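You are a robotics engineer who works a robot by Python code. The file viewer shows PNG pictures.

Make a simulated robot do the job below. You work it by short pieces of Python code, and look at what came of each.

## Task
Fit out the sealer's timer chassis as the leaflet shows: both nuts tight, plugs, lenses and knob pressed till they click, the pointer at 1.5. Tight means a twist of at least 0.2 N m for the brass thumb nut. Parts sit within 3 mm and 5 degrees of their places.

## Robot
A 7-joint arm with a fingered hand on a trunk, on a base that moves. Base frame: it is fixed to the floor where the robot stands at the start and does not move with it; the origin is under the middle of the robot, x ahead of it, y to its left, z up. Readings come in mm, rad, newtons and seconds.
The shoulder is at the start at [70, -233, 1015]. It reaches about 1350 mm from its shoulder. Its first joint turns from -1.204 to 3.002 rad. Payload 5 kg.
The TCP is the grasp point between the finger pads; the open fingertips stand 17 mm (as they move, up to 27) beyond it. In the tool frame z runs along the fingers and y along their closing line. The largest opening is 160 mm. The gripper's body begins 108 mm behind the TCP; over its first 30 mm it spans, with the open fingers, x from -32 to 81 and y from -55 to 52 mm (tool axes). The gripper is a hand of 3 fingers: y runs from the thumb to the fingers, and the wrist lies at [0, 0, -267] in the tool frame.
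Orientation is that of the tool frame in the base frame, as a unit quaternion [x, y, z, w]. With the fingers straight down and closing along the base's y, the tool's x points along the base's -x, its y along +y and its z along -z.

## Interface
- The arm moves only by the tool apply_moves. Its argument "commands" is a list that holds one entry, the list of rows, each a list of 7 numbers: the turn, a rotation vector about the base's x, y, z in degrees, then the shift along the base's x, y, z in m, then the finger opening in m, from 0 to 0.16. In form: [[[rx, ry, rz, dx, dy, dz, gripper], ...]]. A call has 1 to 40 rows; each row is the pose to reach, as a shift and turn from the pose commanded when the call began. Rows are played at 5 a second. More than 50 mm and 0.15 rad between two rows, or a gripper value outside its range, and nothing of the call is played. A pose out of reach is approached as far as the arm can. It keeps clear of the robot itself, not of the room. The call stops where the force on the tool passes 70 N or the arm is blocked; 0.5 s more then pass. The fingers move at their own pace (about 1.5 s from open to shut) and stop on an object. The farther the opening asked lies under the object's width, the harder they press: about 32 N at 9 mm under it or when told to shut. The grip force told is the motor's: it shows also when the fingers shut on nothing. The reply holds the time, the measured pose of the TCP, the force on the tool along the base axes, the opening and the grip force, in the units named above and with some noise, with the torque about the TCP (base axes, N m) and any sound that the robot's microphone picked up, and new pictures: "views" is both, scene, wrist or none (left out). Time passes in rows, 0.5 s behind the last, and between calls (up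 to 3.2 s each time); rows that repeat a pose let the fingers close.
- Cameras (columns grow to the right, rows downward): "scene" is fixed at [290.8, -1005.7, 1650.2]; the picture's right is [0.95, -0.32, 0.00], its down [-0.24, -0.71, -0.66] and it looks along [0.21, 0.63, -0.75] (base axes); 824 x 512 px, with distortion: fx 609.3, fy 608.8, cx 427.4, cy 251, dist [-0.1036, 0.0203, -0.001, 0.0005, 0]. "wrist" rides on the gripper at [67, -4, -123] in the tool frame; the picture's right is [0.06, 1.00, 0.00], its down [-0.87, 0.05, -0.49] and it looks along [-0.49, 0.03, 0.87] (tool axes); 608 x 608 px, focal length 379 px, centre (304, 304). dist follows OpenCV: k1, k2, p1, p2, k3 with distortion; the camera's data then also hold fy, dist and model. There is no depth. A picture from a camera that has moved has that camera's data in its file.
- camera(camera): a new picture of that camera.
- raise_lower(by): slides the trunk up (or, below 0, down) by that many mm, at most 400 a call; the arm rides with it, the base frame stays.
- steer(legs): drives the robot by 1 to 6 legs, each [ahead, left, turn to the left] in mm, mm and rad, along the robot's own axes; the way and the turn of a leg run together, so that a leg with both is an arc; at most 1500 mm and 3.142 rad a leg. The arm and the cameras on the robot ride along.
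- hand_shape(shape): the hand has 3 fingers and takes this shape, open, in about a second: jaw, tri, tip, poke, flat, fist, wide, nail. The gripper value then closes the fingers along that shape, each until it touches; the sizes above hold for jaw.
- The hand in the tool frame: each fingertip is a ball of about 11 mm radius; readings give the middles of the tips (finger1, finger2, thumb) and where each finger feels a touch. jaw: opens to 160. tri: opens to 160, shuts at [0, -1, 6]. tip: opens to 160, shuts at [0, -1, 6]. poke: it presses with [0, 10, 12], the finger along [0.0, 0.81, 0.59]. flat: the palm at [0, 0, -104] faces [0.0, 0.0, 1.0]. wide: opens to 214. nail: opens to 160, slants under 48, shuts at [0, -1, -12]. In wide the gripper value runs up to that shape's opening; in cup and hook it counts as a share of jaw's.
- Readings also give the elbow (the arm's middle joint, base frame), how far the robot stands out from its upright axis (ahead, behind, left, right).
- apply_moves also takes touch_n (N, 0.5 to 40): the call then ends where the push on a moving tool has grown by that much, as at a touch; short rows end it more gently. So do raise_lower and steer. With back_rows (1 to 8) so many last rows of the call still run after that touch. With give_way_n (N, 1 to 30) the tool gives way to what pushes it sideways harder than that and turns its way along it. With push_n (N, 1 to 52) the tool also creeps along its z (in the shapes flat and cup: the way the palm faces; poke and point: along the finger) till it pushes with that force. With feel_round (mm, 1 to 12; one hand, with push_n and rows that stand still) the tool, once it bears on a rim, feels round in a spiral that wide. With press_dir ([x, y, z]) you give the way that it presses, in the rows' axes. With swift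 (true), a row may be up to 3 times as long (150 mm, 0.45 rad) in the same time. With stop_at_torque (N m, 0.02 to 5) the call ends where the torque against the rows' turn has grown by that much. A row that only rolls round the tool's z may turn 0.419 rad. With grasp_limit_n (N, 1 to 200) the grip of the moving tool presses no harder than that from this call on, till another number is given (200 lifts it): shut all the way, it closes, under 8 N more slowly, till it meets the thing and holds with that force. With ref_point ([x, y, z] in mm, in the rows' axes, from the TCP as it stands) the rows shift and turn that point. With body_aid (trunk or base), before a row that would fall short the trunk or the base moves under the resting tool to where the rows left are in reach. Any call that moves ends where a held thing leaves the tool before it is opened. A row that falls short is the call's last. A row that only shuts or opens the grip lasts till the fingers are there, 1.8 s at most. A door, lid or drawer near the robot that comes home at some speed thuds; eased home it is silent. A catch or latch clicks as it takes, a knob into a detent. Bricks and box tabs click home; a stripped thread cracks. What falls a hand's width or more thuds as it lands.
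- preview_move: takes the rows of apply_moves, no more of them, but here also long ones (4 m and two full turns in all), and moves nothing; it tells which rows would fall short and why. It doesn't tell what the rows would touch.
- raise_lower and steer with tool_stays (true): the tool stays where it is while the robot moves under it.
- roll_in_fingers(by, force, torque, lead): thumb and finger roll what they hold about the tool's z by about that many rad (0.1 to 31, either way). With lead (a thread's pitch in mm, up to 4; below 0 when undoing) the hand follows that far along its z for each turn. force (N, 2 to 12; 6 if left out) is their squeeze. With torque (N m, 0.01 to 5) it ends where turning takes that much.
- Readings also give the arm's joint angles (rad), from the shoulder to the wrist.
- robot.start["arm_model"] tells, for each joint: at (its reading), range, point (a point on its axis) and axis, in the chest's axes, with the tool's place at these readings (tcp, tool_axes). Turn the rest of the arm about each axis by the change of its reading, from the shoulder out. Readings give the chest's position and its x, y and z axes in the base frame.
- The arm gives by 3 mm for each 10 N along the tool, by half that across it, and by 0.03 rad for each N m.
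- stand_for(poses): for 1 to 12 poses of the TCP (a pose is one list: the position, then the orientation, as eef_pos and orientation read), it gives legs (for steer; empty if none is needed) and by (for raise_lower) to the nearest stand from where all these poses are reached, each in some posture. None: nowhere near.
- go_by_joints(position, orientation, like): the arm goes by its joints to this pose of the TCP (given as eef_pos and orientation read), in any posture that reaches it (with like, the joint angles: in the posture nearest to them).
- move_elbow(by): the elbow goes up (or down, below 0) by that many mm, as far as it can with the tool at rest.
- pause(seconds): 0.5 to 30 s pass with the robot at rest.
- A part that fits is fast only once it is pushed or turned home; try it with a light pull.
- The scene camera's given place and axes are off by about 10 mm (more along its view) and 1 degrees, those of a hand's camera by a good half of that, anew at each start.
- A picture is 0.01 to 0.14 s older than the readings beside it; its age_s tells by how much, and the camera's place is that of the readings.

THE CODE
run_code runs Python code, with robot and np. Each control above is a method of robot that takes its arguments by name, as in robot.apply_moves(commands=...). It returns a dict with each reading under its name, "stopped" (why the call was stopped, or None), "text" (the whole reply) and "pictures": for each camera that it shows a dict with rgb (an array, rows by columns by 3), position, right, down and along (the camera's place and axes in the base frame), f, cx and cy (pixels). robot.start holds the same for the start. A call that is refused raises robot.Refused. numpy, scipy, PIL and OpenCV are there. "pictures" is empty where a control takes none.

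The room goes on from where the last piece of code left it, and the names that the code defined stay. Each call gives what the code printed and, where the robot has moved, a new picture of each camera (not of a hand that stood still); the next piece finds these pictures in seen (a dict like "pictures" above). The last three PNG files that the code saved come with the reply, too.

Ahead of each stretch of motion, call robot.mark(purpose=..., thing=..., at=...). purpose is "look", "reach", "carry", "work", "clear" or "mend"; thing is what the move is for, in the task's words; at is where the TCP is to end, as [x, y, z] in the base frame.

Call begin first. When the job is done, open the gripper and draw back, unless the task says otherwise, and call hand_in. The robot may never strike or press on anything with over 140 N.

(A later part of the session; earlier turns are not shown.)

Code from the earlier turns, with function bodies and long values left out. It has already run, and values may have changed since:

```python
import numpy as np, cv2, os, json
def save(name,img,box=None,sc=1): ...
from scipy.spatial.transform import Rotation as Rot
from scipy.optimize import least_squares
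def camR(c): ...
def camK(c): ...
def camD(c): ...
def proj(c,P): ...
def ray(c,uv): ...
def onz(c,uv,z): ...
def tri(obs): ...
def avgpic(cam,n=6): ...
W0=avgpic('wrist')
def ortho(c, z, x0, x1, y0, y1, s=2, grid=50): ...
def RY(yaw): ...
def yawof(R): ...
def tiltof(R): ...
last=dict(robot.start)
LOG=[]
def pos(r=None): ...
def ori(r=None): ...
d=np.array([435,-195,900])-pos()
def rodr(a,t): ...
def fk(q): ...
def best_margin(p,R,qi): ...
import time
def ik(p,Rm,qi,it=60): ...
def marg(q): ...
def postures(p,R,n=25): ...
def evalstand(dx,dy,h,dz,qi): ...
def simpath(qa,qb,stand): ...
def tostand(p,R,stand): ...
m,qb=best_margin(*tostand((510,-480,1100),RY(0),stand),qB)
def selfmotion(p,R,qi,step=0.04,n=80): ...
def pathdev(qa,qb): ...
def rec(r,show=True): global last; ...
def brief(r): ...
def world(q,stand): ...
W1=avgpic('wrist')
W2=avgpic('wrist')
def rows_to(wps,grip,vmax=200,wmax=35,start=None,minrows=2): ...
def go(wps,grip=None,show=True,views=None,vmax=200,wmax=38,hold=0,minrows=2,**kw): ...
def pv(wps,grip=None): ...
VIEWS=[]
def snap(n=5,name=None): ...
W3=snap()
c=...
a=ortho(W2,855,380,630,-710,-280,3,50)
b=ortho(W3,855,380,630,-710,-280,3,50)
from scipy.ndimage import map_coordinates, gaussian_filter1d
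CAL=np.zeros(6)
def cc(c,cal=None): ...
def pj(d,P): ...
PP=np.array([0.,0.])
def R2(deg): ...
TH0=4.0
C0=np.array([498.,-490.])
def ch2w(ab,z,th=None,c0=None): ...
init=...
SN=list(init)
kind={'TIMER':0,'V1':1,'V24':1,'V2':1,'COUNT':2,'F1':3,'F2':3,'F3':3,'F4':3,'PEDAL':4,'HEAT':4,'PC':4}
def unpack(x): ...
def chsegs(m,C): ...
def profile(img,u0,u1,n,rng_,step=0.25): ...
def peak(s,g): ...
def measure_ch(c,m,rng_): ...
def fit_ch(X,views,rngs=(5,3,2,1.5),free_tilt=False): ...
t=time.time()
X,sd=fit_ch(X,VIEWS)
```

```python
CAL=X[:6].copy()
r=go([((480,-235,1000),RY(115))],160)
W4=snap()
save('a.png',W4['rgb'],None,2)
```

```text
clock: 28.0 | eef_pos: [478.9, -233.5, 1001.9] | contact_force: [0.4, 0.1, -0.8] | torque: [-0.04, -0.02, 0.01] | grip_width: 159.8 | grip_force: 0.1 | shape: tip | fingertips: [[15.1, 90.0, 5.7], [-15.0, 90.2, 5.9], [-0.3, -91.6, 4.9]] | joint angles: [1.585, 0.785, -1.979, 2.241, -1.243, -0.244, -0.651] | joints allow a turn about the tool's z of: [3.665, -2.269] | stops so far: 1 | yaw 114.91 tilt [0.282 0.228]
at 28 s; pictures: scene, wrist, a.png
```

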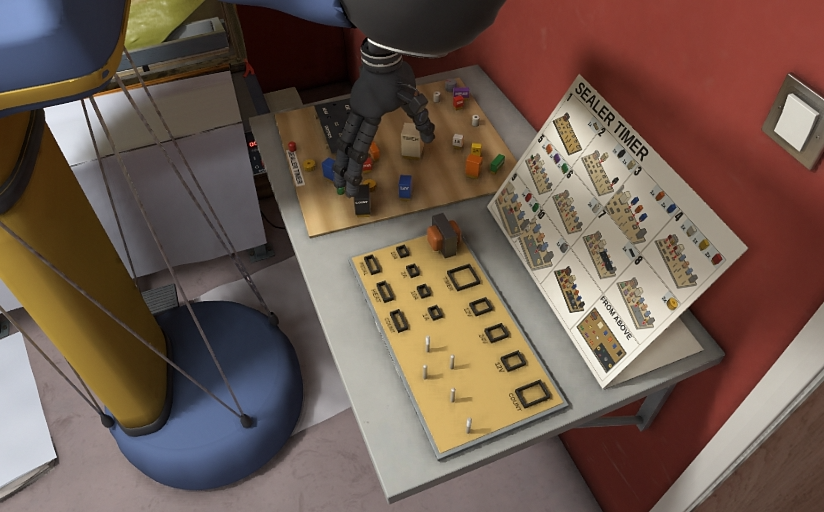

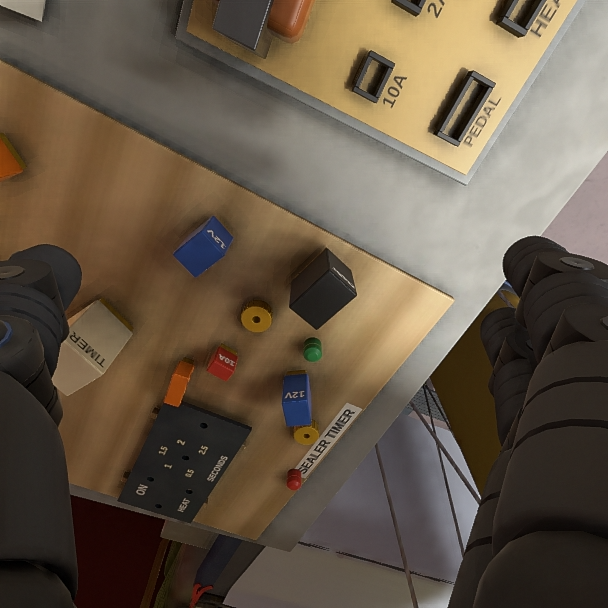

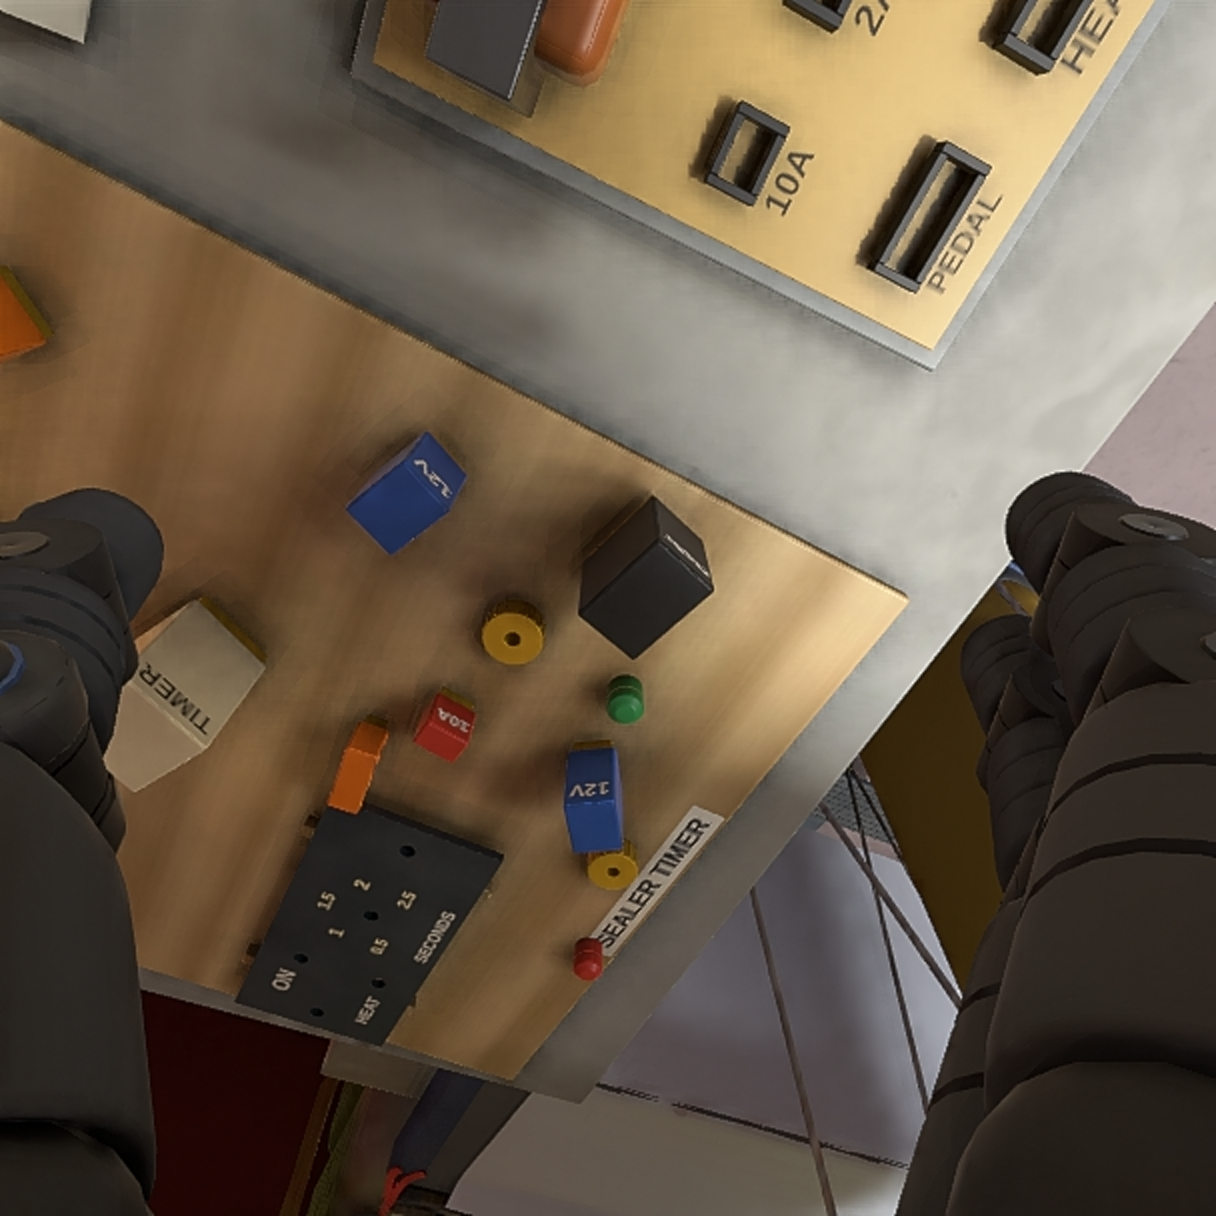

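```python
X,sd=fit_ch(X,VIEWS,rngs=(3,1.5))
m=unpack(X);CAL=X[:6].copy()
print(m['cal'],sd[:6],m['th'],m['z0'],m['h'],m['t'],m['bias'])
# nominal mount from the readings
Tn=np.mean([c['tR'].inv().apply(c['position']-c['tp']) for c in VIEWS if c['name']!='2'],0)
Rn_=Rot.from_matrix([c['tR'].inv().apply(camR(c)) for c in VIEWS]).mean().as_matrix()
print(Tn,Rn_)
def toolpose(c):
    Rw=camR(c).T@Rn_   # tool->world
    return c['position']-Rw@Tn,Rot.from_matrix(Rw)
def draw(c,segs,box=None,sc=4,pts=(),col=(0,255,0),im=None):
    d=cc(c);x0,y0,x1,y1=box or (0,0,608,608)
    if im is None: im=cv2.resize(c['rgb'][y0:y1,x0:x1],None,fx=sc,fy=sc,interpolation=cv2.INTER_CUBIC)
    f=lambda u:((u-[x0,y0]+.5)*sc-.5)
    for a,b in segs:
        u=f(pj(d,np.array([a,b])));cv2.line(im,tuple((u[0]*16).astype(int).tolist()),tuple((u[1]*16).astype(int).tolist()),col,1,cv2.LINE_AA,4)
    for p in pts:
        u=f(pj(d,p))[0];cv2.circle(im,tuple((u*16).astype(int).tolist()),32,(255,0,255),-1,cv2.LINE_AA,4)
    return im
def sphere_sil(C,P,r,n=48):
    v=P-C;D=np.linalg.norm(v);v=v/D;e1=np.cross(v,[1,0,0.2]);e1/=np.linalg.norm(e1);e2=np.cross(v,e1)
    t=np.linspace(0,2*np.pi,n+1);return P-v*r*r/D+r*np.sqrt(1-r*r/D/D)*(np.cos(t)[:,None]*e1+np.sin(t)[:,None]*e2)
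c=W3;tp,tR=toolpose(c);d=cc(c);segs=[]
for tip in c['tips']:
    S=sphere_sil(d['position'],tp+tR.apply(tip),11);segs+=list(zip(S[:-1],S[1:]))
g=lambda im:(255*(im/255.)**0.6).astype(np.uint8)
save('a.png',g(np.hstack([draw(c,segs,(0,220,120,380),6),draw(c,segs,(465,220,608,380),6)])))
```

```text
Traceback (most recent call last):
  File "code23", line 2, in <module>
    X,sd=fit_ch(X,VIEWS,rngs=(3,1.5))
         ~~~~~~^^^^^^^^^^^^^^^^^^^^^^
  File "code21", line 93, in fit_ch
    s=least_squares(res,X,loss='soft_l1',f_scale=0.3,x_scale='jac',max_nfev=15);X=s.x
  File "code21", line 89, in res
    A=pj(d,np.array([sg[j][1] for j,_,_ in ms]));B=pj(d,np.array([sg[j][2] for j,_,_ in ms]))
  File "code21", line 12, in pj
    Q=(np.atleast_2d(P)-d['position'])@d['Rn'].T
       ~~~~~~~~~~~~~~~~^~~~~~~~~~~~~~
ValueError: operands could not be broadcast together with shapes (1,0) (3,)
at 28 s; pictures: none, as the robot has not moved
```

```python
m=unpack(X)
print([len(measure_ch(c,m,3)) for c in VIEWS],[len(measure_ch(c,m,6)) for c in VIEWS])
Tn=np.mean([c['tR'].inv().apply(c['position']-c['tp']) for c in VIEWS if c['name']!='2'],0)
Rn_=Rot.from_matrix([c['tR'].inv().apply(camR(c)) for c in VIEWS]).mean().as_matrix()
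print(Tn,Rn_)
def toolpose(c):
    Rw=camR(c).T@Rn_   # tool->world
    return c['position']-Rw@Tn,Rot.from_matrix(Rw)
def draw(c,segs,box=None,sc=4,pts=(),col=(0,255,0),im=None):
    d=cc(c);x0,y0,x1,y1=box or (0,0,608,608)
    if im is None: im=cv2.resize(c['rgb'][y0:y1,x0:x1],None,fx=sc,fy=sc,interpolation=cv2.INTER_CUBIC)
    f=lambda u:((u-[x0,y0]+.5)*sc-.5)
    for a,b in segs:
        u=f(pj(d,np.array([a,b])))
        if np.abs(u).max()>1e5: continue
        cv2.line(im,tuple((u[0]*16).astype(int).tolist()),tuple((u[1]*16).astype(int).tolist()),col,1,cv2.LINE_AA,4)
    for p in pts:
        u=f(pj(d,p))[0];cv2.circle(im,tuple((u*16).astype(int).tolist()),32,(255,0,255),-1,cv2.LINE_AA,4)
    return im
def sphere_sil(C,P,r,n=48):
    v=P-C;D=np.linalg.norm(v);v=v/D;e1=np.cross(v,[1,0,0.2]);e1/=np.linalg.norm(e1);e2=np.cross(v,e1)
    t=np.linspace(0,2*np.pi,n+1);return P-v*r*r/D+r*np.sqrt(1-r*r/D/D)*(np.cos(t)[:,None]*e1+np.sin(t)[:,None]*e2)
c=W3;tp,tR=toolpose(c);d=cc(c);segs=[]
for tip in c['tips']:
    S=sphere_sil(d['position'],tp+tR.apply(tip),11);segs+=list(zip(S[:-1],S[1:]))
gam=lambda im:(255*(im/255.)**0.6).astype(np.uint8)
save('a.png',gam(np.hstack([draw(c,segs,(0,220,120,380),6),draw(c,segs,(465,220,608,380),6)])))
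save('b.png',draw(W4,[(s[1],s[2]) for s in chsegs(m,cc(W4)['position'])],(160,0,608,200),3))
print(W4['position'],W4['tp'],toolpose(W4)[0],W4['age_s'])
```

```text
[26, 45, 48, 57, 0] [25, 47, 48, 56, 17]
[  66.837   -4.29  -122.569] [[ 0.062  0.998  0.   ]
 [-0.869  0.054 -0.492]
 [-0.491  0.03   0.871]]
[ 509.8 -291.7 1123.6] [ 478.9 -233.5 1001.9] [ 478.02  -232.477 1001.161] 0.1
at 28 s; pictures: a.png, b.png
```

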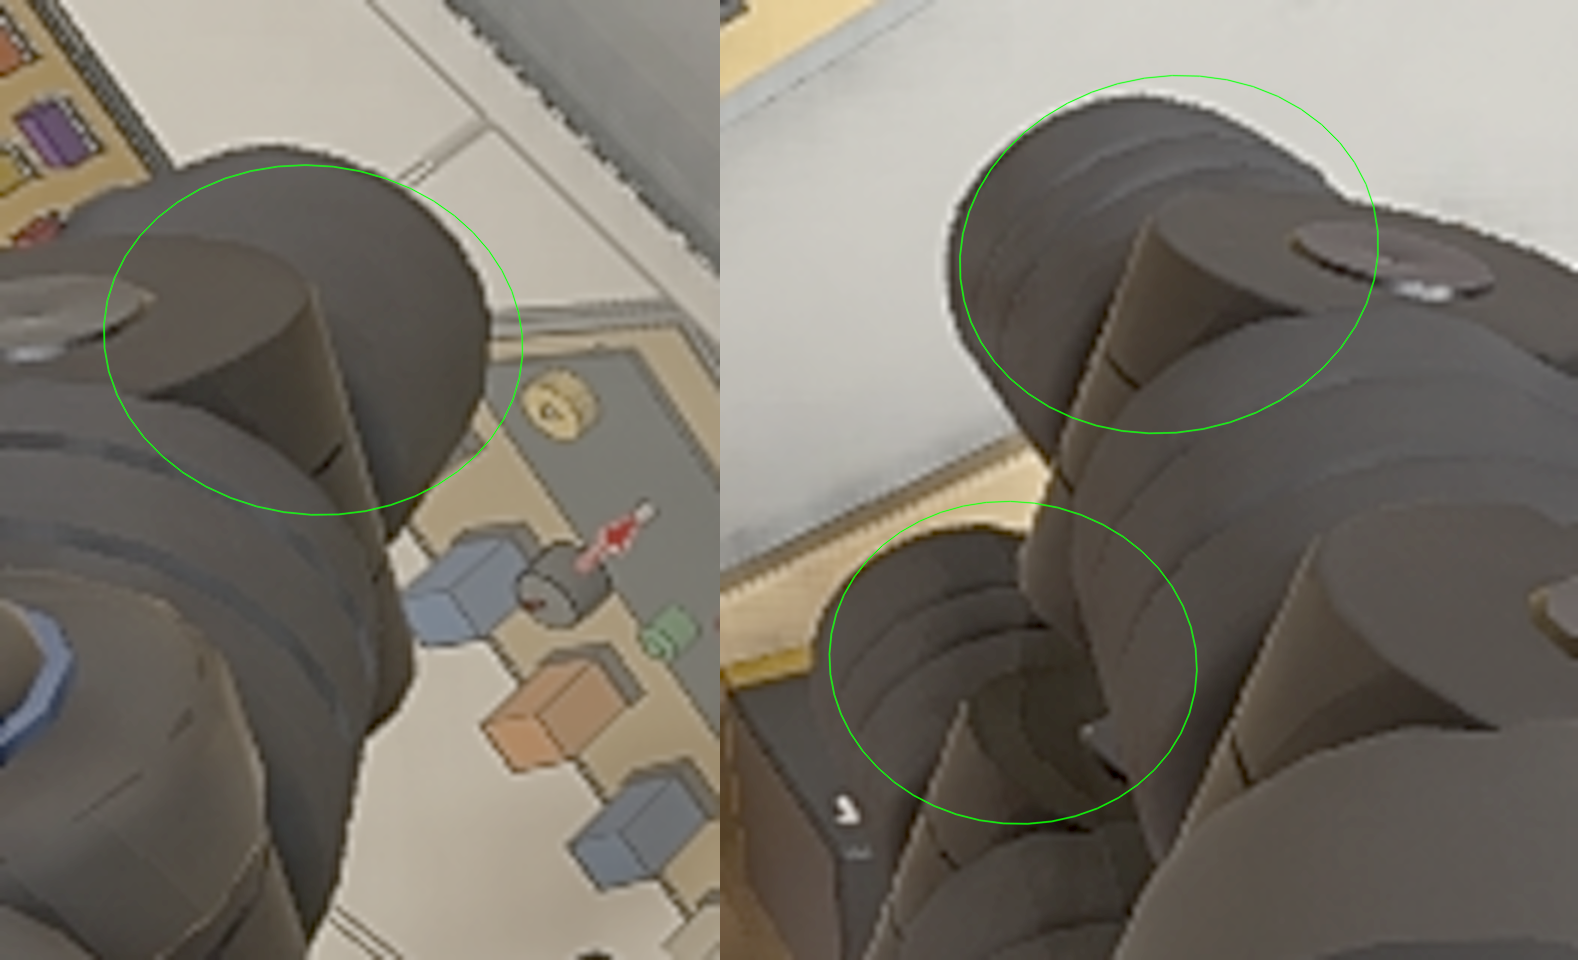

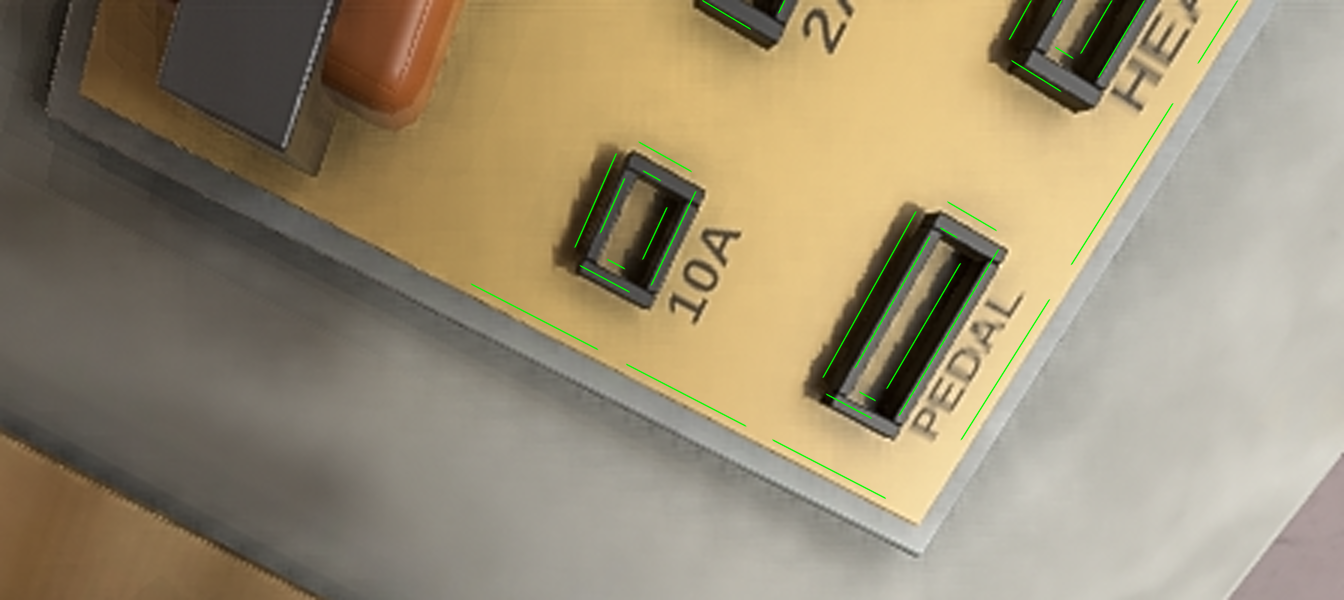

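```python
c1=avgpic('wrist',2);print(c1['position'],c1['along'],np.abs(c1['rgb'].astype(int)-W4['rgb']).mean())
for i in range(3):
    r=rec(robot.pause(seconds=0.5),False);c2=avgpic('wrist',2)
    sh=cv2.phaseCorrelate(W4['rgb'][0:240,100:500,0].astype(np.float32),c2['rgb'][0:240,100:500,0].astype(np.float32))
    print(r['clock'],pos(),toolpose(c2)[0],tiltof(ori()),tiltof(toolpose(c2)[1]),yawof(ori()),yawof(toolpose(c2)[1]),sh,r['chest position'],r['joint angles'])
```

```text
[ 509.8 -291.7 1123.6] [-0.232  0.436 -0.87 ] 2.487344363169437
28.5 [ 479.1 -233.6 1001.6] [ 478.151 -232.655 1000.912] [0.247 0.386] [0.125 0.243] 114.90821320957167 114.88503351596236 ((0.47890808717764344, -0.11740352292369494), 0.9939171569347381) [-44.5, 1.5, 1511.5] [1.583, 0.787, -1.979, 2.241, -1.243, -0.244, -0.651]
29.0 [ 479.  -233.7 1001.6] [ 478.15  -232.657 1000.911] [0.22  0.131] [0.121 0.24 ] 114.7499288109099 114.87776722124168 ((0.2585208052555288, -0.03299039989320818), 0.9684930458068848) [-44.5, 1.6, 1511.5] [1.583, 0.787, -1.979, 2.241, -1.243, -0.244, -0.651]
29.5 [ 479.  -233.7 1001.6] [ 478.152 -232.767 1000.906] [0.22  0.131] [0.122 0.235] 114.7499288109099 114.87843958994057 ((0.20904903228645821, 0.02268487070772096), 0.9626845178604126) [-44.5, 1.5, 1511.5] [1.583, 0.787, -1.979, 2.241, -1.243, -0.244, -0.651]
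at 29 s; pictures: scene, wrist
```

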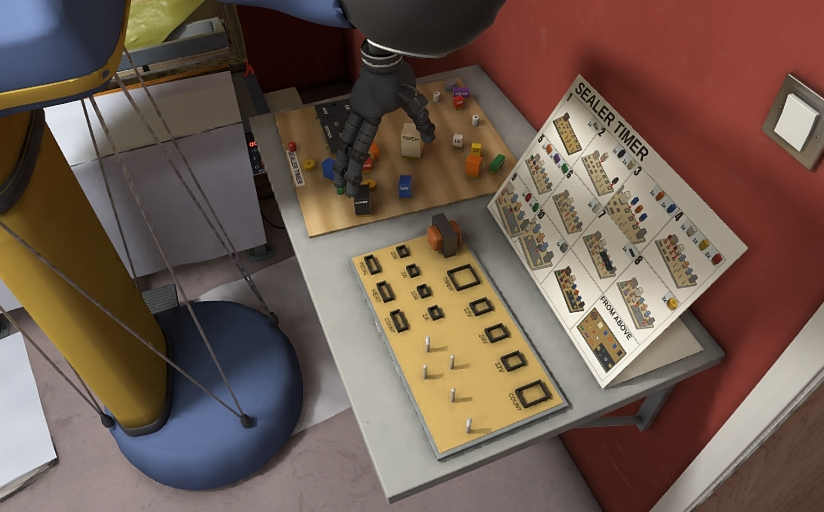

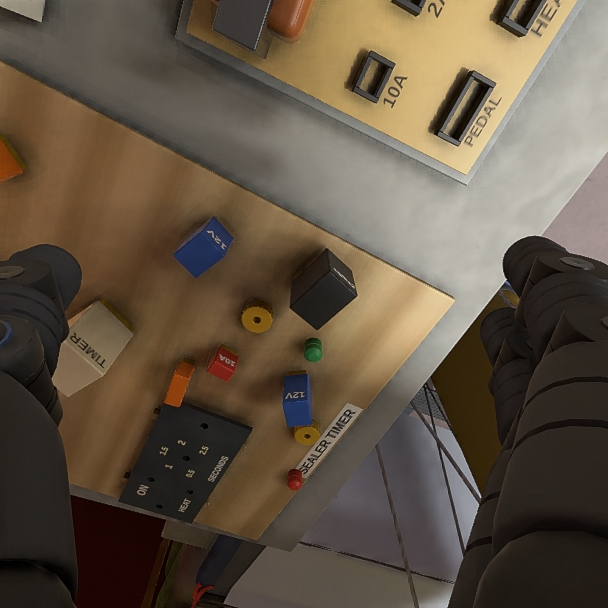

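```python
# linear model: g=[z0,h,t,size(10),cen(24),pl(4)] ; midpoint of each edge = A@g+b in chassis frame
NG=41
def seg_lin(key,top):
    A=np.zeros((3,NG));b=np.zeros(3);A[2,0]=1
    if key[0]=='pl':
        side,k=key[1:]
        if side<2: A[0,37+side]=1;b[1]=-185+37*k+15
        else: A[1,37+side]=1;b[0]=-90+37*k+15
    else:
        n,ax,sg,inner=key;i=SN.index(n)
        A[0,13+2*i]=1;A[1,14+2*i]=1;A[ax,3+2*kind[n]+ax]=sg;A[ax,2]=-sg*inner;A[2,1]=top
    return A,b
def withpose(c,dv):
    d=dict(c);d.pop('R_',None);R=camR(c)@Rot.from_rotvec(dv[:3]).as_matrix().T
    tp=c['tp'];d['position']=tp+Rot.from_rotvec(dv[:3]).apply(c['position']-tp)+dv[3:];d['right'],d['down'],d['along']=R;return d
def meas_lin(c,X,rg):
    m=unpack(X);ms=measure_ch(c,m,rg)
    if not ms: return None
    sg=chsegs(m,cc(c,m['cal'])['position']);AB=[seg_lin(sg[j][0],sg[j][1][2]>m['z0']+m['h']/2) for j,_,_ in ms]
    return dict(A=np.array([a for a,b in AB]),b=np.array([b for a,b in AB]),U=np.array([u for _,u,_ in ms]),N=np.array([n for _,_,n in ms]),pl=np.array([sg[j][0][0]=='pl' for j,_,_ in ms]),keys=[sg[j][0] for j,_,_ in ms])
def fromtcp(c):
    d=dict(c);d.pop('R_',None);d['position']=c['tp']+c['tR'].apply(Tn);d['right'],d['down'],d['along']=c['tR'].apply(Rn_);return d
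def bundle(X,views,M,DV,sp=0.5,sr=0.001,extra=None):
    n=len(views);Rv=[camR(c) for c in views]
    def res(x):
        X_=x[:51];g=X_[7:48];R=R2(X_[6]);r=[];Rc=Rot.from_rotvec(X_[:3]).as_matrix().T
        dv=x[51:].reshape(n,6);Rd=Rot.from_rotvec(dv[:,:3]).as_matrix()
        for i,(c,mm) in enumerate(zip(views,M)):
            if mm is None: continue
            Rw=Rv[i]@Rd[i].T;C=c['tp']+Rd[i]@(c['position']-c['tp'])+dv[i,3:]+Rw.T@X_[3:6]
            P=mm['A']@g+mm['b'];P[:,2]+=P[:,:2]@X_[49:51];P[:,:2]=P[:,:2]@R.T+C0
            Q=(P-C)@(Rc@Rw).T;u=Q[:,:2]/Q[:,2:]*c['f']+[c['cx'],c['cy']]
            e=(((u-mm['U'])*mm['N']).sum(1)+X_[48]*(~mm['pl']))/0.2
            r.append(np.sign(e)*np.sqrt(2*2.25*(np.sqrt(1+e*e/2.25)-1)))
        return np.r_[np.concatenate(r),X_[:3]/0.008,X_[3:6]/5,X_[48]/.2,(X_[10:48]-X[10:48])*1e-2,X_[49:51]*1e5,(dv[:,:3]/sr).ravel(),(dv[:,3:]/sp).ravel(),extra(X_) if extra else []]
    s=least_squares(res,np.r_[X,DV.ravel()],x_scale='jac',max_nfev=30)
    sd=np.sqrt(np.diag(np.linalg.pinv(s.jac.T@s.jac,rcond=1e-18)))
    return s.x[:51],s.x[51:].reshape(n,6),sd,2*s.cost
W4=snap();VIEWS.pop(-2)
DV=np.zeros((5,6));DV[4,3:]=[-2.3,2.5,0]
# find start offset for view 4
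best=max([(len(measure_ch(withpose(W4,np.r_[0,0,0,dx,dy,0]),unpack(X),2)),dx,dy) for dx in np.arange(-5,5.1,1) for dy in np.arange(-5,5.1,1)]);print(best)
DV[4,3:5]=best[1:]
X1=X.copy()
for rg in(3,2,1.5):
    M=[meas_lin(withpose(c,dv),X1,rg) for c,dv in zip(VIEWS,DV)]
    X1,DV,sd,cost=bundle(X1,VIEWS,M,DV,3,0.005);print([len(a['U']) for a in M],cost)
print(DV*[57.3,57.3,57.3,1,1,1])
for nm,vs in(('cam',VIEWS),('tcp',[fromtcp(c) for c in VIEWS])):
    for sp,sr in((0.01,1e-5),(0.5,0.001)):
        X2,DV2,sd,cost=bundle(X1,vs,M,DV*0,sp,sr);print(nm,sp,cost,X2[:10],sd[:10]);print(DV2*[57.3,57.3,57.3,1,1,1])
```

```text
(15, np.float64(2.0), np.float64(-2.0))
[26, 45, 48, 57, 14] 29.201221325564166
[26, 47, 48, 56, 13] 31.204149590611564
[26, 47, 48, 56, 14] 31.152698919257034
[[ 0.06   0.043  0.041  0.582 -0.031  0.12 ]
 [-0.208 -0.002  0.051  0.678  0.441  1.182]
 [-0.172  0.024  0.111  0.012  0.012 -0.056]
 [-0.05   0.067 -0.258 -1.06   0.212 -0.021]
 [-0.099  0.142 -0.024 -0.205 -0.633 -1.224]]
cam 0.01 445.28404681384114 [  0.004  -0.007   0.003   6.268  -7.579  13.433   4.006 836.236   8.538   2.896] [0.001 0.001 0.    0.18  2.147 3.879 0.031 4.427 0.228 0.154]
[[ 0.     0.    -0.    -0.003  0.009  0.003]
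 [-0.    -0.    -0.     0.001 -0.004 -0.   ]
 [-0.    -0.     0.     0.001 -0.013 -0.004]
 [ 0.     0.    -0.    -0.005  0.013  0.003]
 [-0.    -0.     0.     0.006 -0.005 -0.001]]
cam 0.5 58.855955853502564 [  0.006  -0.007   0.002   7.106   0.119   0.276   4.062 852.499   7.477   2.984] [0.001 0.002 0.002 0.801 2.539 4.359 0.156 5.07  0.188 0.142]
[[ 0.047  0.028  0.015 -0.272  0.265  0.346]
 [-0.021 -0.019  0.042  0.143  0.1    0.329]
 [-0.059 -0.014  0.11   0.135 -0.496 -0.316]
 [ 0.012  0.028 -0.181 -0.099  0.244 -0.043]
 [-0.003 -0.004  0.009  0.087 -0.116 -0.316]]
tcp 0.01 909.5914215614972 [  0.004  -0.003   0.      5.878  11.969 -16.229   4.254 870.477   8.265   2.744] [0.001 0.001 0.    0.2   2.317 4.059 0.035 4.652 0.236 0.162]
[[-0.     0.     0.    -0.007 -0.    -0.001]
 [ 0.    -0.    -0.    -0.     0.002  0.003]
 [-0.    -0.    -0.     0.018 -0.002  0.001]
 [-0.     0.     0.    -0.016 -0.007 -0.   ]
 [ 0.    -0.     0.     0.006  0.008 -0.003]]
tcp 0.5 60.15366998633171 [  0.006  -0.006   0.001   6.292   1.658   0.681   4.123 851.986   7.499   2.978] [0.001 0.002 0.002 0.802 2.533 4.363 0.155 5.066 0.188 0.143]
[[-0.006  0.038  0.07  -0.63   0.121 -0.112]
 [ 0.007 -0.013  0.001  0.127  0.13   0.639]
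 [-0.017 -0.031 -0.005  1.015 -0.222  0.053]
 [-0.004  0.051 -0.103 -0.718 -0.401  0.306]
 [ 0.032 -0.019  0.033  0.195  0.368 -0.886]]
at 29 s; pictures: none, as the robot has not moved
```

```python
pri=lambda X_:[(X_[4]*-0.492+X_[5]*0.871+1.0)/1.0]
X,DV,sd,cost=bundle(X1,VIEWS,M,DV*0,0.7,0.0015,pri);CAL=X[:6].copy();m=unpack(X);print(cost,X[:20],DV*[57.3,57.3,57.3,1,1,1])
V3,V4=withpose(VIEWS[3],DV[3]),withpose(VIEWS[4],DV[4])
def rayw(d,uv):
    v=np.array([(uv[0]-d['cx'])/d['f'],(uv[1]-d['cy'])/d['f'],1.])@d['Rn'];return v/np.linalg.norm(v)
def hit(c,uv,z):
    d=cc(c);v=rayw(d,uv);return d['position']+v*(z-d['position'][2])/v[2]
def triw(obs): return tri([(cc(c),uv) for c,uv in obs])
def px(u,v,box=(0,0),sc=2): return ((u+.5)/sc-.5+box[0],(v+.5)/sc-.5+box[1])
save('a.png',gam(W4['rgb']),(150,200,380,460),5)
save('b.png',gam(W3['rgb']),(225,365,505,608),5)
```

```text
46.18167964265489 [  0.007  -0.007   0.002   6.993   0.885  -0.6     4.069 853.568   7.5     2.987  21.36   21.391  15.368  12.359  21.353  15.374   8.376  11.355   8.385
  19.345] [[ 0.051  0.03   0.025 -0.219  0.216  0.274]
 [-0.045 -0.025  0.054  0.176  0.166  0.396]
 [-0.071 -0.009  0.117  0.103 -0.477 -0.254]
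 [ 0.014  0.043 -0.212 -0.14   0.211 -0.01 ]
 [-0.009  0.004  0.004  0.073 -0.12  -0.406]]
at 29 s; pictures: a.png, b.png
```

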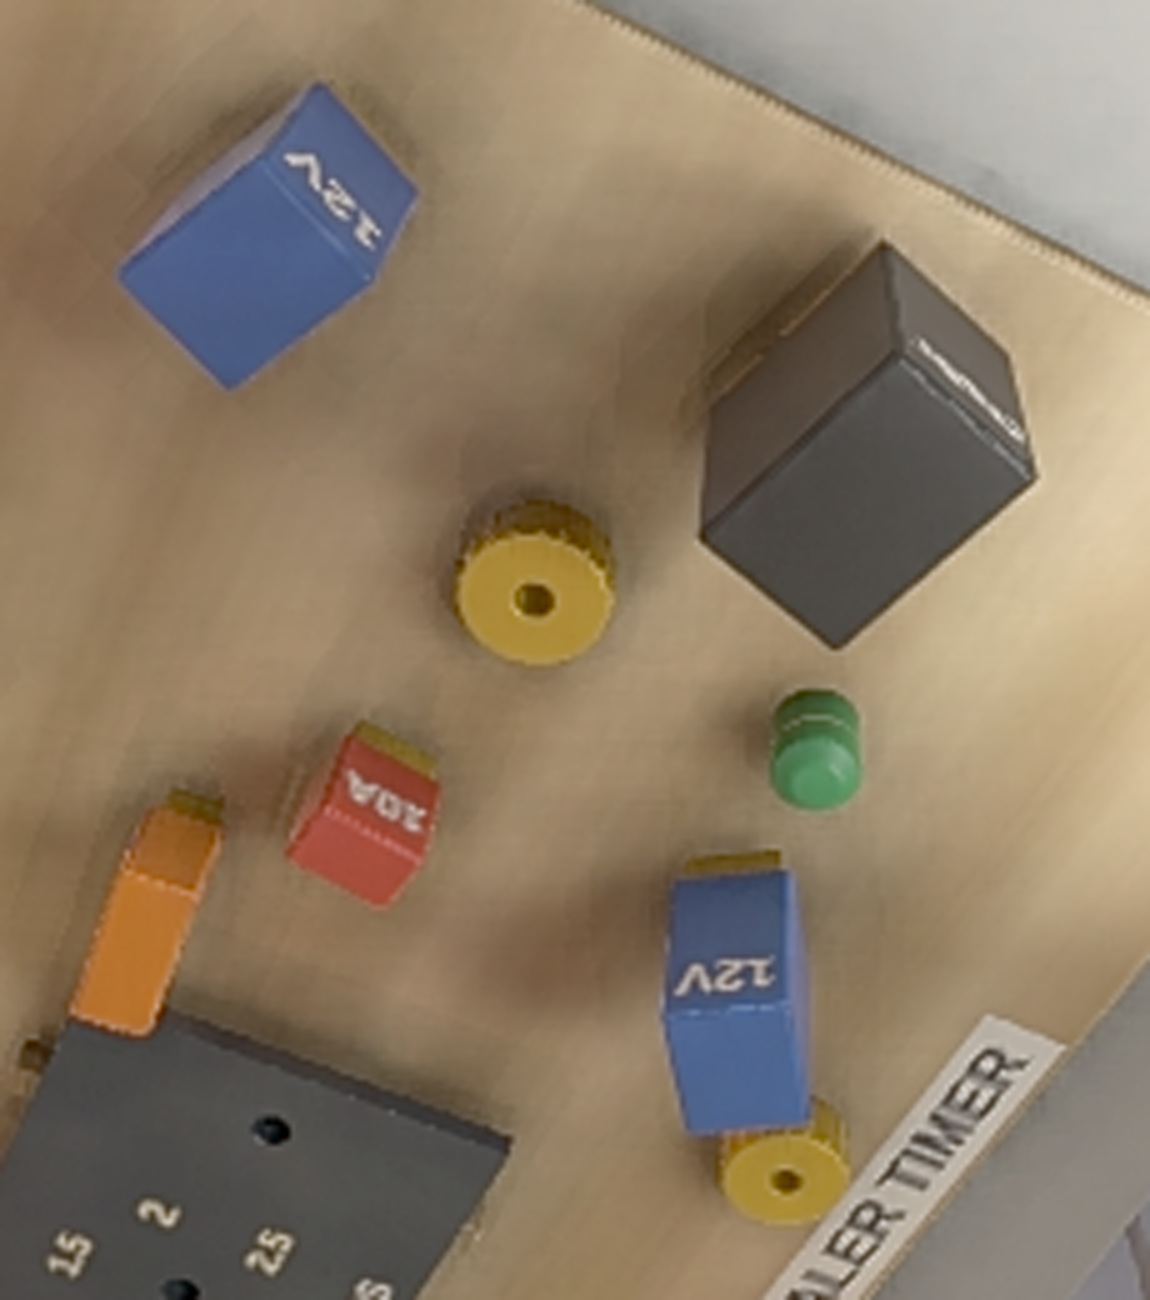

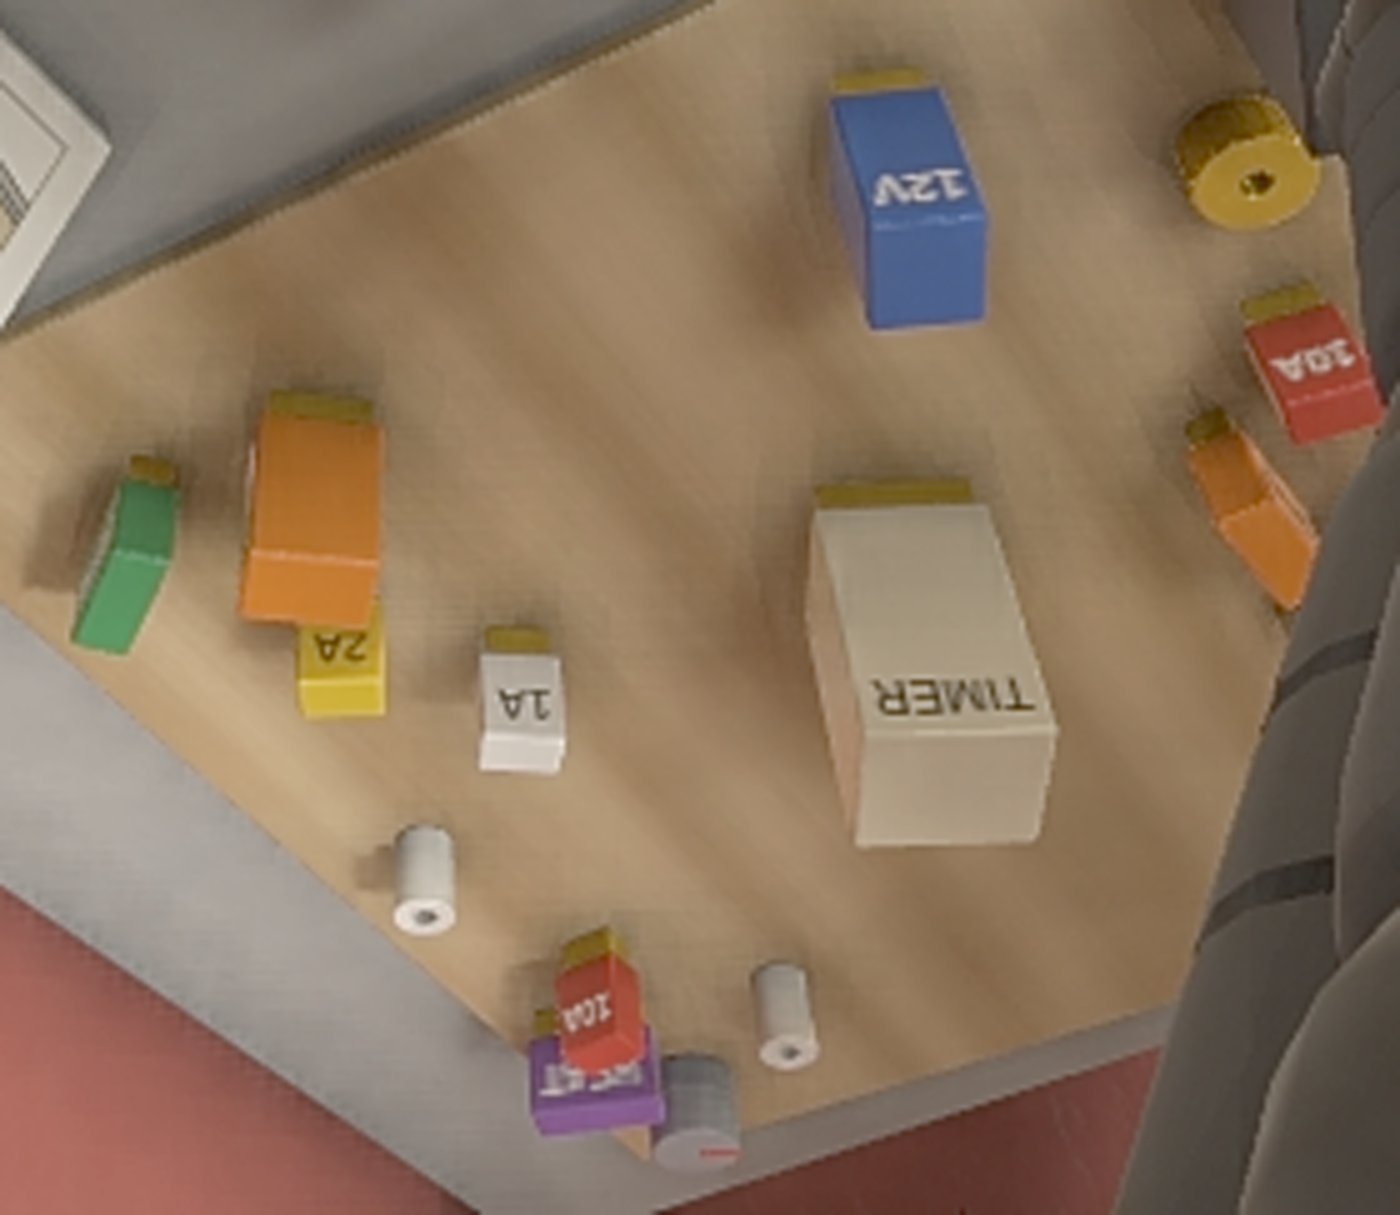

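```python
a=lambda u,v:(V4,px(u,v,(150,200),5));b=lambda u,v:(V3,px(u,v,(225,365),5))
for nm,p,q in[('12V t',(262,158),(868,226)),('',(372,282),(985,215)),('',(228,391),(983,320)),('',(118,272),(870,330)),('12V b',(320,80),(830,97)),('',(420,190),(941,86)),('nut',(534,599),(1256,182)),
  ('10A t',(326,815),(1285,405)),('',(423,858),(1372,388)),('',(287,856),(1299,445)),('10A foot',(363,718),(1240,298)),('',(432,755),(1315,283)),('or foot',(172,788),(1186,422)),('',(222,797),(1222,409)),('or top',(124,873),(1223,522)),('',(198,890),(1272,497))]:
    P,e=triw([a(*p),b(*q)]);print(nm,P,np.abs(e).max().round(2))
print('TIMER',triw([(V4,px(205,748)),b(1056,727)]),triw([(V4,px(135,791)),b(1037,841)]),triw([(V4,px(267,664)),b(987,503)]))
```

```text
12V t [ 526.254 -195.732  892.477] 0.16
 [ 507.437 -186.393  891.842] 0.01
 [ 518.425 -162.92   892.846] 0.17
 [ 537.011 -173.008  894.062] 0.02
12V b [ 526.394 -195.598  857.71 ] 0.1
 [ 506.975 -187.415  858.427] 0.36
nut [ 463.244 -132.484  860.235] 0.29
10A t [478.882 -89.157 877.3  ] 0.17
 [462.37  -93.941 883.898] 0.01
 [480.967 -79.832 879.749] 0.6
10A foot [477.784 -88.283 848.582] 0.29
 [463.331 -88.469 851.575] 1.3
or foot [502.135 -57.863 849.406] 0.58
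 [493.414 -64.193 854.125] 0.82
or top [503.258 -60.851 876.997] 0.74
 [491.335 -64.026 877.668] 0.54
TIMER (array([548.918, -70.366, 912.694]), [array([0.9  , 0.552]), array([-0.721,  0.108])]) (array([565.742, -42.826, 917.21 ]), [array([0.744, 0.386]), array([-0.542,  0.107])]) (array([547.697, -75.199, 863.76 ]), [array([0.782, 0.514]), array([-0.66,  0.12])])
at 29 s; pictures: none, as the robot has not moved
```

```python
ZT=850.0
def box_edges(dm):
    d,w,z0,z1=dm;V=np.array([[sx*d/2,sy*w/2,z] for sx in(-1,1) for sy in(-1,1) for z in(z0,z1)]);E=[]
    for i in range(8):
        for j in range(i+1,8):
            df=np.nonzero(V[i]!=V[j])[0]
            if len(df)==1:
                ns=[np.eye(3)[k]*np.sign(V[i,k]-(0 if k<2 else (z0+z1)/2)) for k in range(3) if k!=df[0]];E.append((i,j,ns))
    return V,E
def pose_apply(pz,V): return Rot.from_euler('xyz',[pz[4],pz[5],pz[3]],degrees=True).apply(V)+pz[:3]
def pose_R(pz): return Rot.from_euler('xyz',[pz[4],pz[5],pz[3]],degrees=True)
def edge_meas(img,u0,u1,rg,thr=4,col=None,inward=None):
    t=u1-u0;L=np.linalg.norm(t)
    if L<2: return None
    t=t/L;n=np.array([-t[1],t[0]])
    if inward is not None: n*=np.sign(n@inward)
    s,pr=profile(img,u0,u1,n,rg+2.5)
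    if s is None: return None
    g=np.linalg.norm(gaussian_filter1d(pr,2.5,axis=0,order=1)*4,axis=1);k=np.abs(s)<=rg
    p=peak(s[k],(g*np.exp(-0.5*(s/(1.5*rg))**2))[k]) if rg>2.1 else peak(s[k],g[k])
    if p is None or g[k].max()<thr: return None
    return (u0+u1)/2+p*n,n,g[k].max()
def finger_balls(c):
    tp,tR=toolpose(c);out=[]
    for t in c['tips']:
        base=np.array([np.sign(t[0])*15 if abs(t[1])>0 and t[1]>0 else 0,np.sign(t[1])*max(45,abs(t[1])),-60.])
        for s in np.linspace(0,1,8): out.append((tp+tR.apply(t+(base-t)*s),12.5+2*s))
    return out
def occluded(C,P,balls):
    v=P-C;D=np.linalg.norm(v);v=v/D
    for q,r in balls:
        t=np.clip((q-C)@v,0,D+5)
        if np.linalg.norm(C+t*v-q)<r: return True
    return False
def fit_box(views,pz,dm,freep=(0,1,3),freed=(),rgs=(6,3,2,1.5),sil_only=False,prior=None,verbose=True,extra_balls=()):
    pz=np.array(pz,float);dm=np.array(dm,float);freep=list(freep);freed=list(freed);p00=pz.copy();d00=dm.copy()
    imgs=[(255*(c['rgb']/255.)**0.7).astype(np.float32) for c in views];ds=[cc(c) for c in views];balls=[finger_balls(c)+list(extra_balls) for c in views]
    for rg in rgs:
        V,E=box_edges(dm);Vw=pose_apply(pz,V);R=pose_R(pz);MS=[]
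        for vi,(d,img) in enumerate(zip(ds,imgs)):
            for i,j,ns in E:
                vv=d['position']-(Vw[i]+Vw[j])/2;vv/=np.linalg.norm(vv);dots=[R.apply(n)@vv for n in ns]
                if max(dots)<0.02: continue
                sil=min(dots)<0
                if not sil and (sil_only or min(dots)<0.06): continue
                L=np.linalg.norm(np.diff(pj(d,Vw[[i,j]]),axis=0));k=int(np.clip(L/9,1,6));ss=np.linspace(0.1,0.9,k+1)
                for s0,s1 in zip(ss[:-1],ss[1:]):
                    A=Vw[i]+(Vw[j]-Vw[i])*s0;B=Vw[i]+(Vw[j]-Vw[i])*s1
                    if occluded(d['position'],(A+B)/2,balls[vi]): continue
                    u=pj(d,np.array([A,B]));mm=edge_meas(img,u[0],u[1],rg)
                    if mm: MS.append((vi,i,j,(s0+s1)/2,mm[0],mm[1],(1 if sil else 0.35)*min(1,mm[2]/12)))
        vi=np.array([a[0] for a in MS]);I=[a[1] for a in MS];J=[a[2] for a in MS];S=np.array([a[3] for a in MS])[:,None];U=np.array([a[4] for a in MS]);N=np.array([a[5] for a in MS]);Wt=np.array([a[6] for a in MS])
        def un(x):
            p=pz.copy();q=dm.copy();p[freep]=x[:len(freep)];q[freed]=x[len(freep):];return p,q
        def res(x):
            p,q=un(x);Vw=pose_apply(p,box_edges(q)[0]);P=Vw[I]*(1-S)+Vw[J]*S;u=np.zeros((len(P),2))
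            for k,d in enumerate(ds): u[vi==k]=pj(d,P[vi==k])
            pr_=(p-p00)*(0.3/np.array(prior) if prior is not None else 0.003)
            return np.r_[((u-U)*N).sum(1)*Wt,pr_,(q-d00)*0.02]
        s=least_squares(res,np.r_[pz[freep],dm[freed]],loss='cauchy',f_scale=max(0.35,rg/4));pz,dm=un(s.x)
    sd=np.sqrt(np.diag(np.linalg.pinv(s.jac.T@s.jac)))*0.3
    if verbose: print('pose',pz,'dims',dm,'n',len(MS),'med',np.median(np.abs(s.fun[:len(MS)])).round(2),'sd',sd)
    return pz,dm
def box_segs(pz,dm,c=None):
    V,E=box_edges(dm);Vw=pose_apply(pz,V);out=[]
    for i,j,ns in E:
        if c is not None and max(pose_R(pz).apply(n)@(cc(c)['position']-Vw[i]) for n in ns)<0: continue
        out.append((Vw[i],Vw[j]))
    return out
def crop_at(c,P,half=60):
    u=pj(cc(c),P)[0];x0=int(np.clip(u[0]-half,0,608-2*half));y0=int(np.clip(u[1]-half,0,608-2*half));return (x0,y0,x0+2*half,y0+2*half)
def showbox(c,pz,dm,half=50,sc=5): return gam(draw(c,box_segs(pz,dm,c),crop_at(c,pz[:3]+[0,0,dm[3]/2],half),sc))
def from_top(c,uvs,z):
    "corners in order; first two lie on the label face"
    P=np.array([hit(c,u,z) for u in uvs]);cen=P.mean(0);n=cen-(P[0]+P[1])/2
    return np.array([cen[0],cen[1],ZT,np.degrees(np.arctan2(n[1],n[0])),0,0]),np.linalg.norm(n)*2,np.linalg.norm(P[0]-P[1])
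PZ={};DM={}
PZ['V_a'],DM['V']=fit_box([V3,V4],[522.3,-179.5,ZT,65,0,0],[26,22,7.5,43],freed=(0,1,2,3),rgs=(3,2,1.5))
PZ['TIMER'],DM['TIMER']=fit_box([V3,V4],[573,-66,ZT,58,0,0],[38,38,8,64],freed=(0,1,2,3))
p,d_,w_=from_top(V4,[px(u,v,(150,200),5) for u,v in[(900,353),(1040,478),(836,651),(698,540)]],905);print(p,d_,w_)
PZ['COUNT'],DM['COUNT']=fit_box([V4],p,[38,27,7.5,55],freed=(0,1,3))
save('a.png',np.vstack([np.hstack([showbox(V3,PZ[k],DM[j]) for k,j in(('V_a','V'),('TIMER','TIMER'),('COUNT','COUNT'))]),np.hstack([showbox(V4,PZ[k],DM[j]) for k,j in(('V_a','V'),('TIMER','TIMER'),('COUNT','COUNT'))])]))
```

```text
pose [ 522.538 -179.207  850.      65.68     0.       0.   ] dims [26.493 21.192  7.528 42.691] n 46 med 0.14 sd [0.08  0.242 0.478 0.41  0.15  0.548 0.479]
pose [575.37  -61.308 850.     63.163   0.      0.   ] dims [44.032 39.434 11.156 60.176] n 56 med 0.25 sd [0.257 0.812 0.38  0.531 0.223 0.789 0.734]
[ 437.515 -193.852  850.      74.348    0.       0.   ] 37.658453567833554 25.869869257953827
pose [ 439.66  -196.966  850.      74.037    0.       0.   ] dims [36.508 25.092  7.5   61.902] n 30 med 0.1 sd [0.135 0.262 0.453 0.211 0.283 0.639]
at 29 s; pictures: a.png
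```

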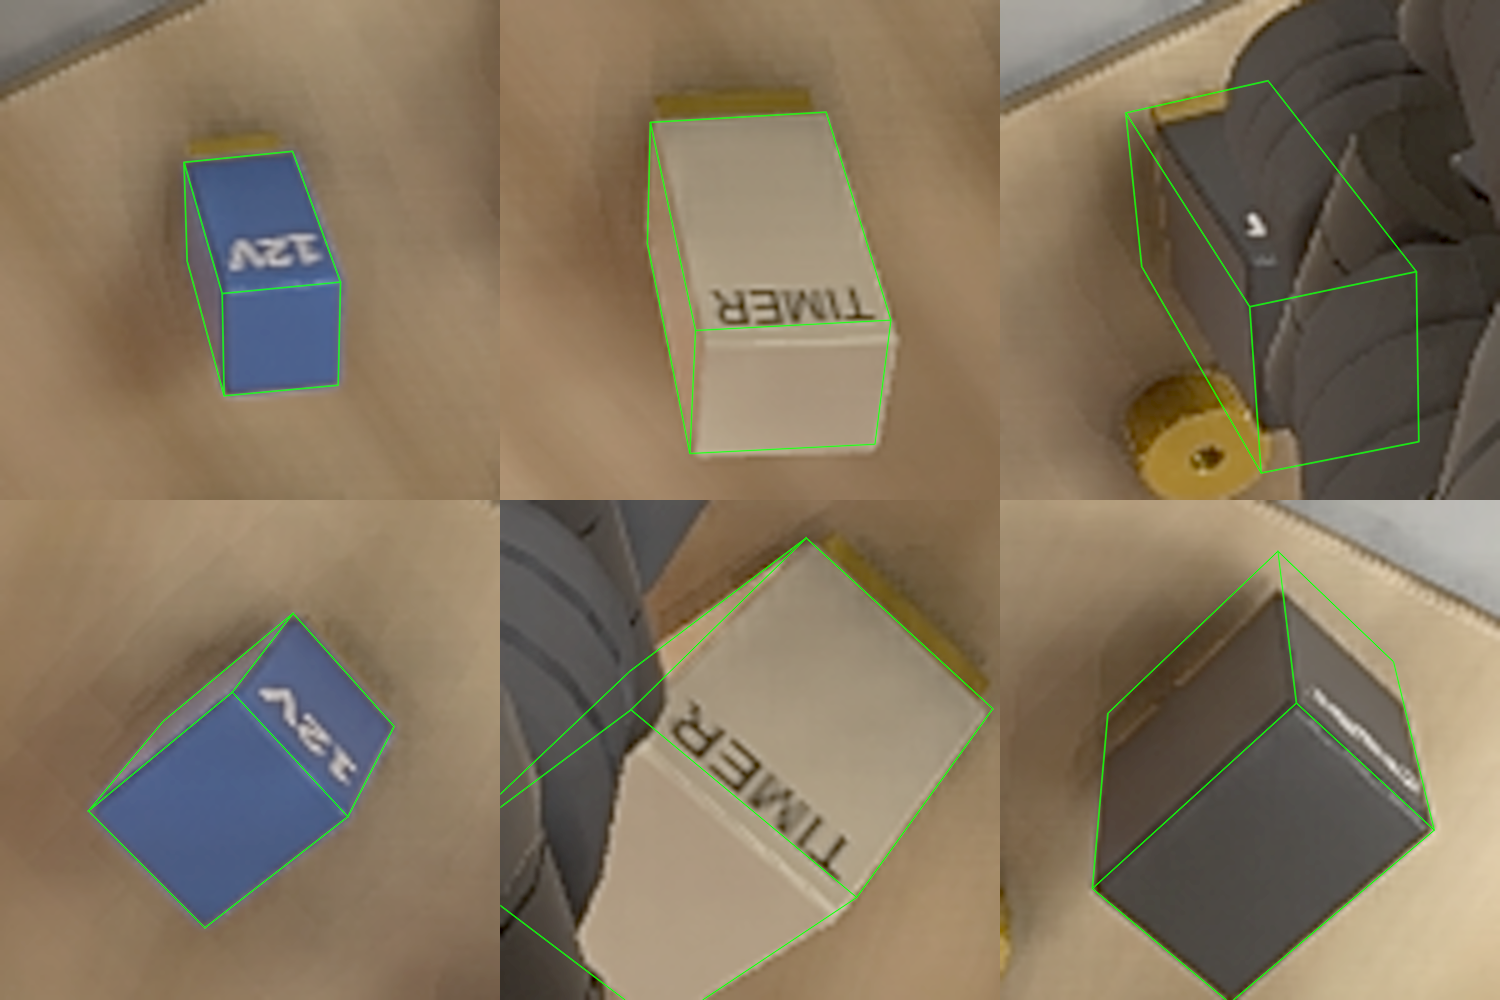

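```python
def fit_pts(obs,pz,dm,freep=(0,1,3),freed=()):
    "obs: (view,(sx,sy,top),uv)"
    pz=np.array(pz,float);dm=np.array(dm,float);freep=list(freep);freed=list(freed)
    def un(x):
        p=pz.copy();q=dm.copy();p[freep]=x[:len(freep)];q[freed]=x[len(freep):];return p,q
    def res(x):
        p,q=un(x);return np.concatenate([pj(cc(c),pose_apply(p,[s[0]*q[0]/2,s[1]*q[1]/2,q[2+s[2]]]))[0]-uv for c,s,uv in obs])
    s=least_squares(res,np.r_[pz[freep],dm[freed]]);p,q=un(s.x);print('pts',p,q,np.abs(s.fun).max().round(2));return p,q
A=lambda s,u,v:(V4,s,px(u,v,(150,200),5));B=lambda s,u,v:(V3,s,px(u,v,(225,365),5))
p,q=fit_pts([A((-1,-1,1),900,353),A((-1,1,1),1040,478),A((1,1,1),836,651),A((1,-1,1),698,540),A((-1,-1,0),884,241),A((-1,1,0),1008,345),A((1,-1,0),708,410)],[437,-194,ZT,74,0,0],[40,28,7.5,50],freed=(0,1,3))
PZ['COUNT'],DM['COUNT']=fit_box([V4,V3],p,q,freed=(0,1,3),rgs=(2,1.5))
p,q=fit_pts([B((-1,-1,1),863,737),B((-1,1,1),1057,727),B((1,1,1),1037,843),B((1,-1,1),857,846),B((-1,-1,0),813,509),B((-1,1,0),987,503),(V4,(-1,1,1),px(205,750)),(V4,(1,1,1),px(135,792)),(V4,(-1,1,0),px(267,664)),(V4,(-1,-1,0),px(193,600))],[573,-66,ZT,58,0,0],[40,40,7.5,64],freed=(0,1,3))
PZ['TIMER'],DM['TIMER']=fit_box([V3,V4],p,q,freed=(0,1,3),rgs=(2,1.5))
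save('a.png',np.vstack([np.hstack([showbox(v,PZ[k],DM[j]) for k,j in(('TIMER','TIMER'),('COUNT','COUNT'))]) for v in(V3,V4)]))
```

```text
pts [ 435.778 -191.036  850.      75.009    0.       0.   ] [38.857 26.256  7.5   49.041] 0.82
pose [ 435.486 -190.598  850.      74.643    0.       0.   ] dims [39.005 26.797  7.5   48.006] n 42 med 0.14 sd [0.107 0.156 0.415 0.224 0.198 0.399]
pts [575.439 -60.459 850.     62.548   0.      0.   ] [38.618 38.434  7.5   61.902] 1.57
pose [575.429 -60.665 850.     60.968   0.      0.   ] dims [38.701 39.238  7.5   62.457] n 62 med 0.19 sd [0.132 0.283 0.469 0.521 0.233 0.279]
at 29 s; pictures: a.png
```

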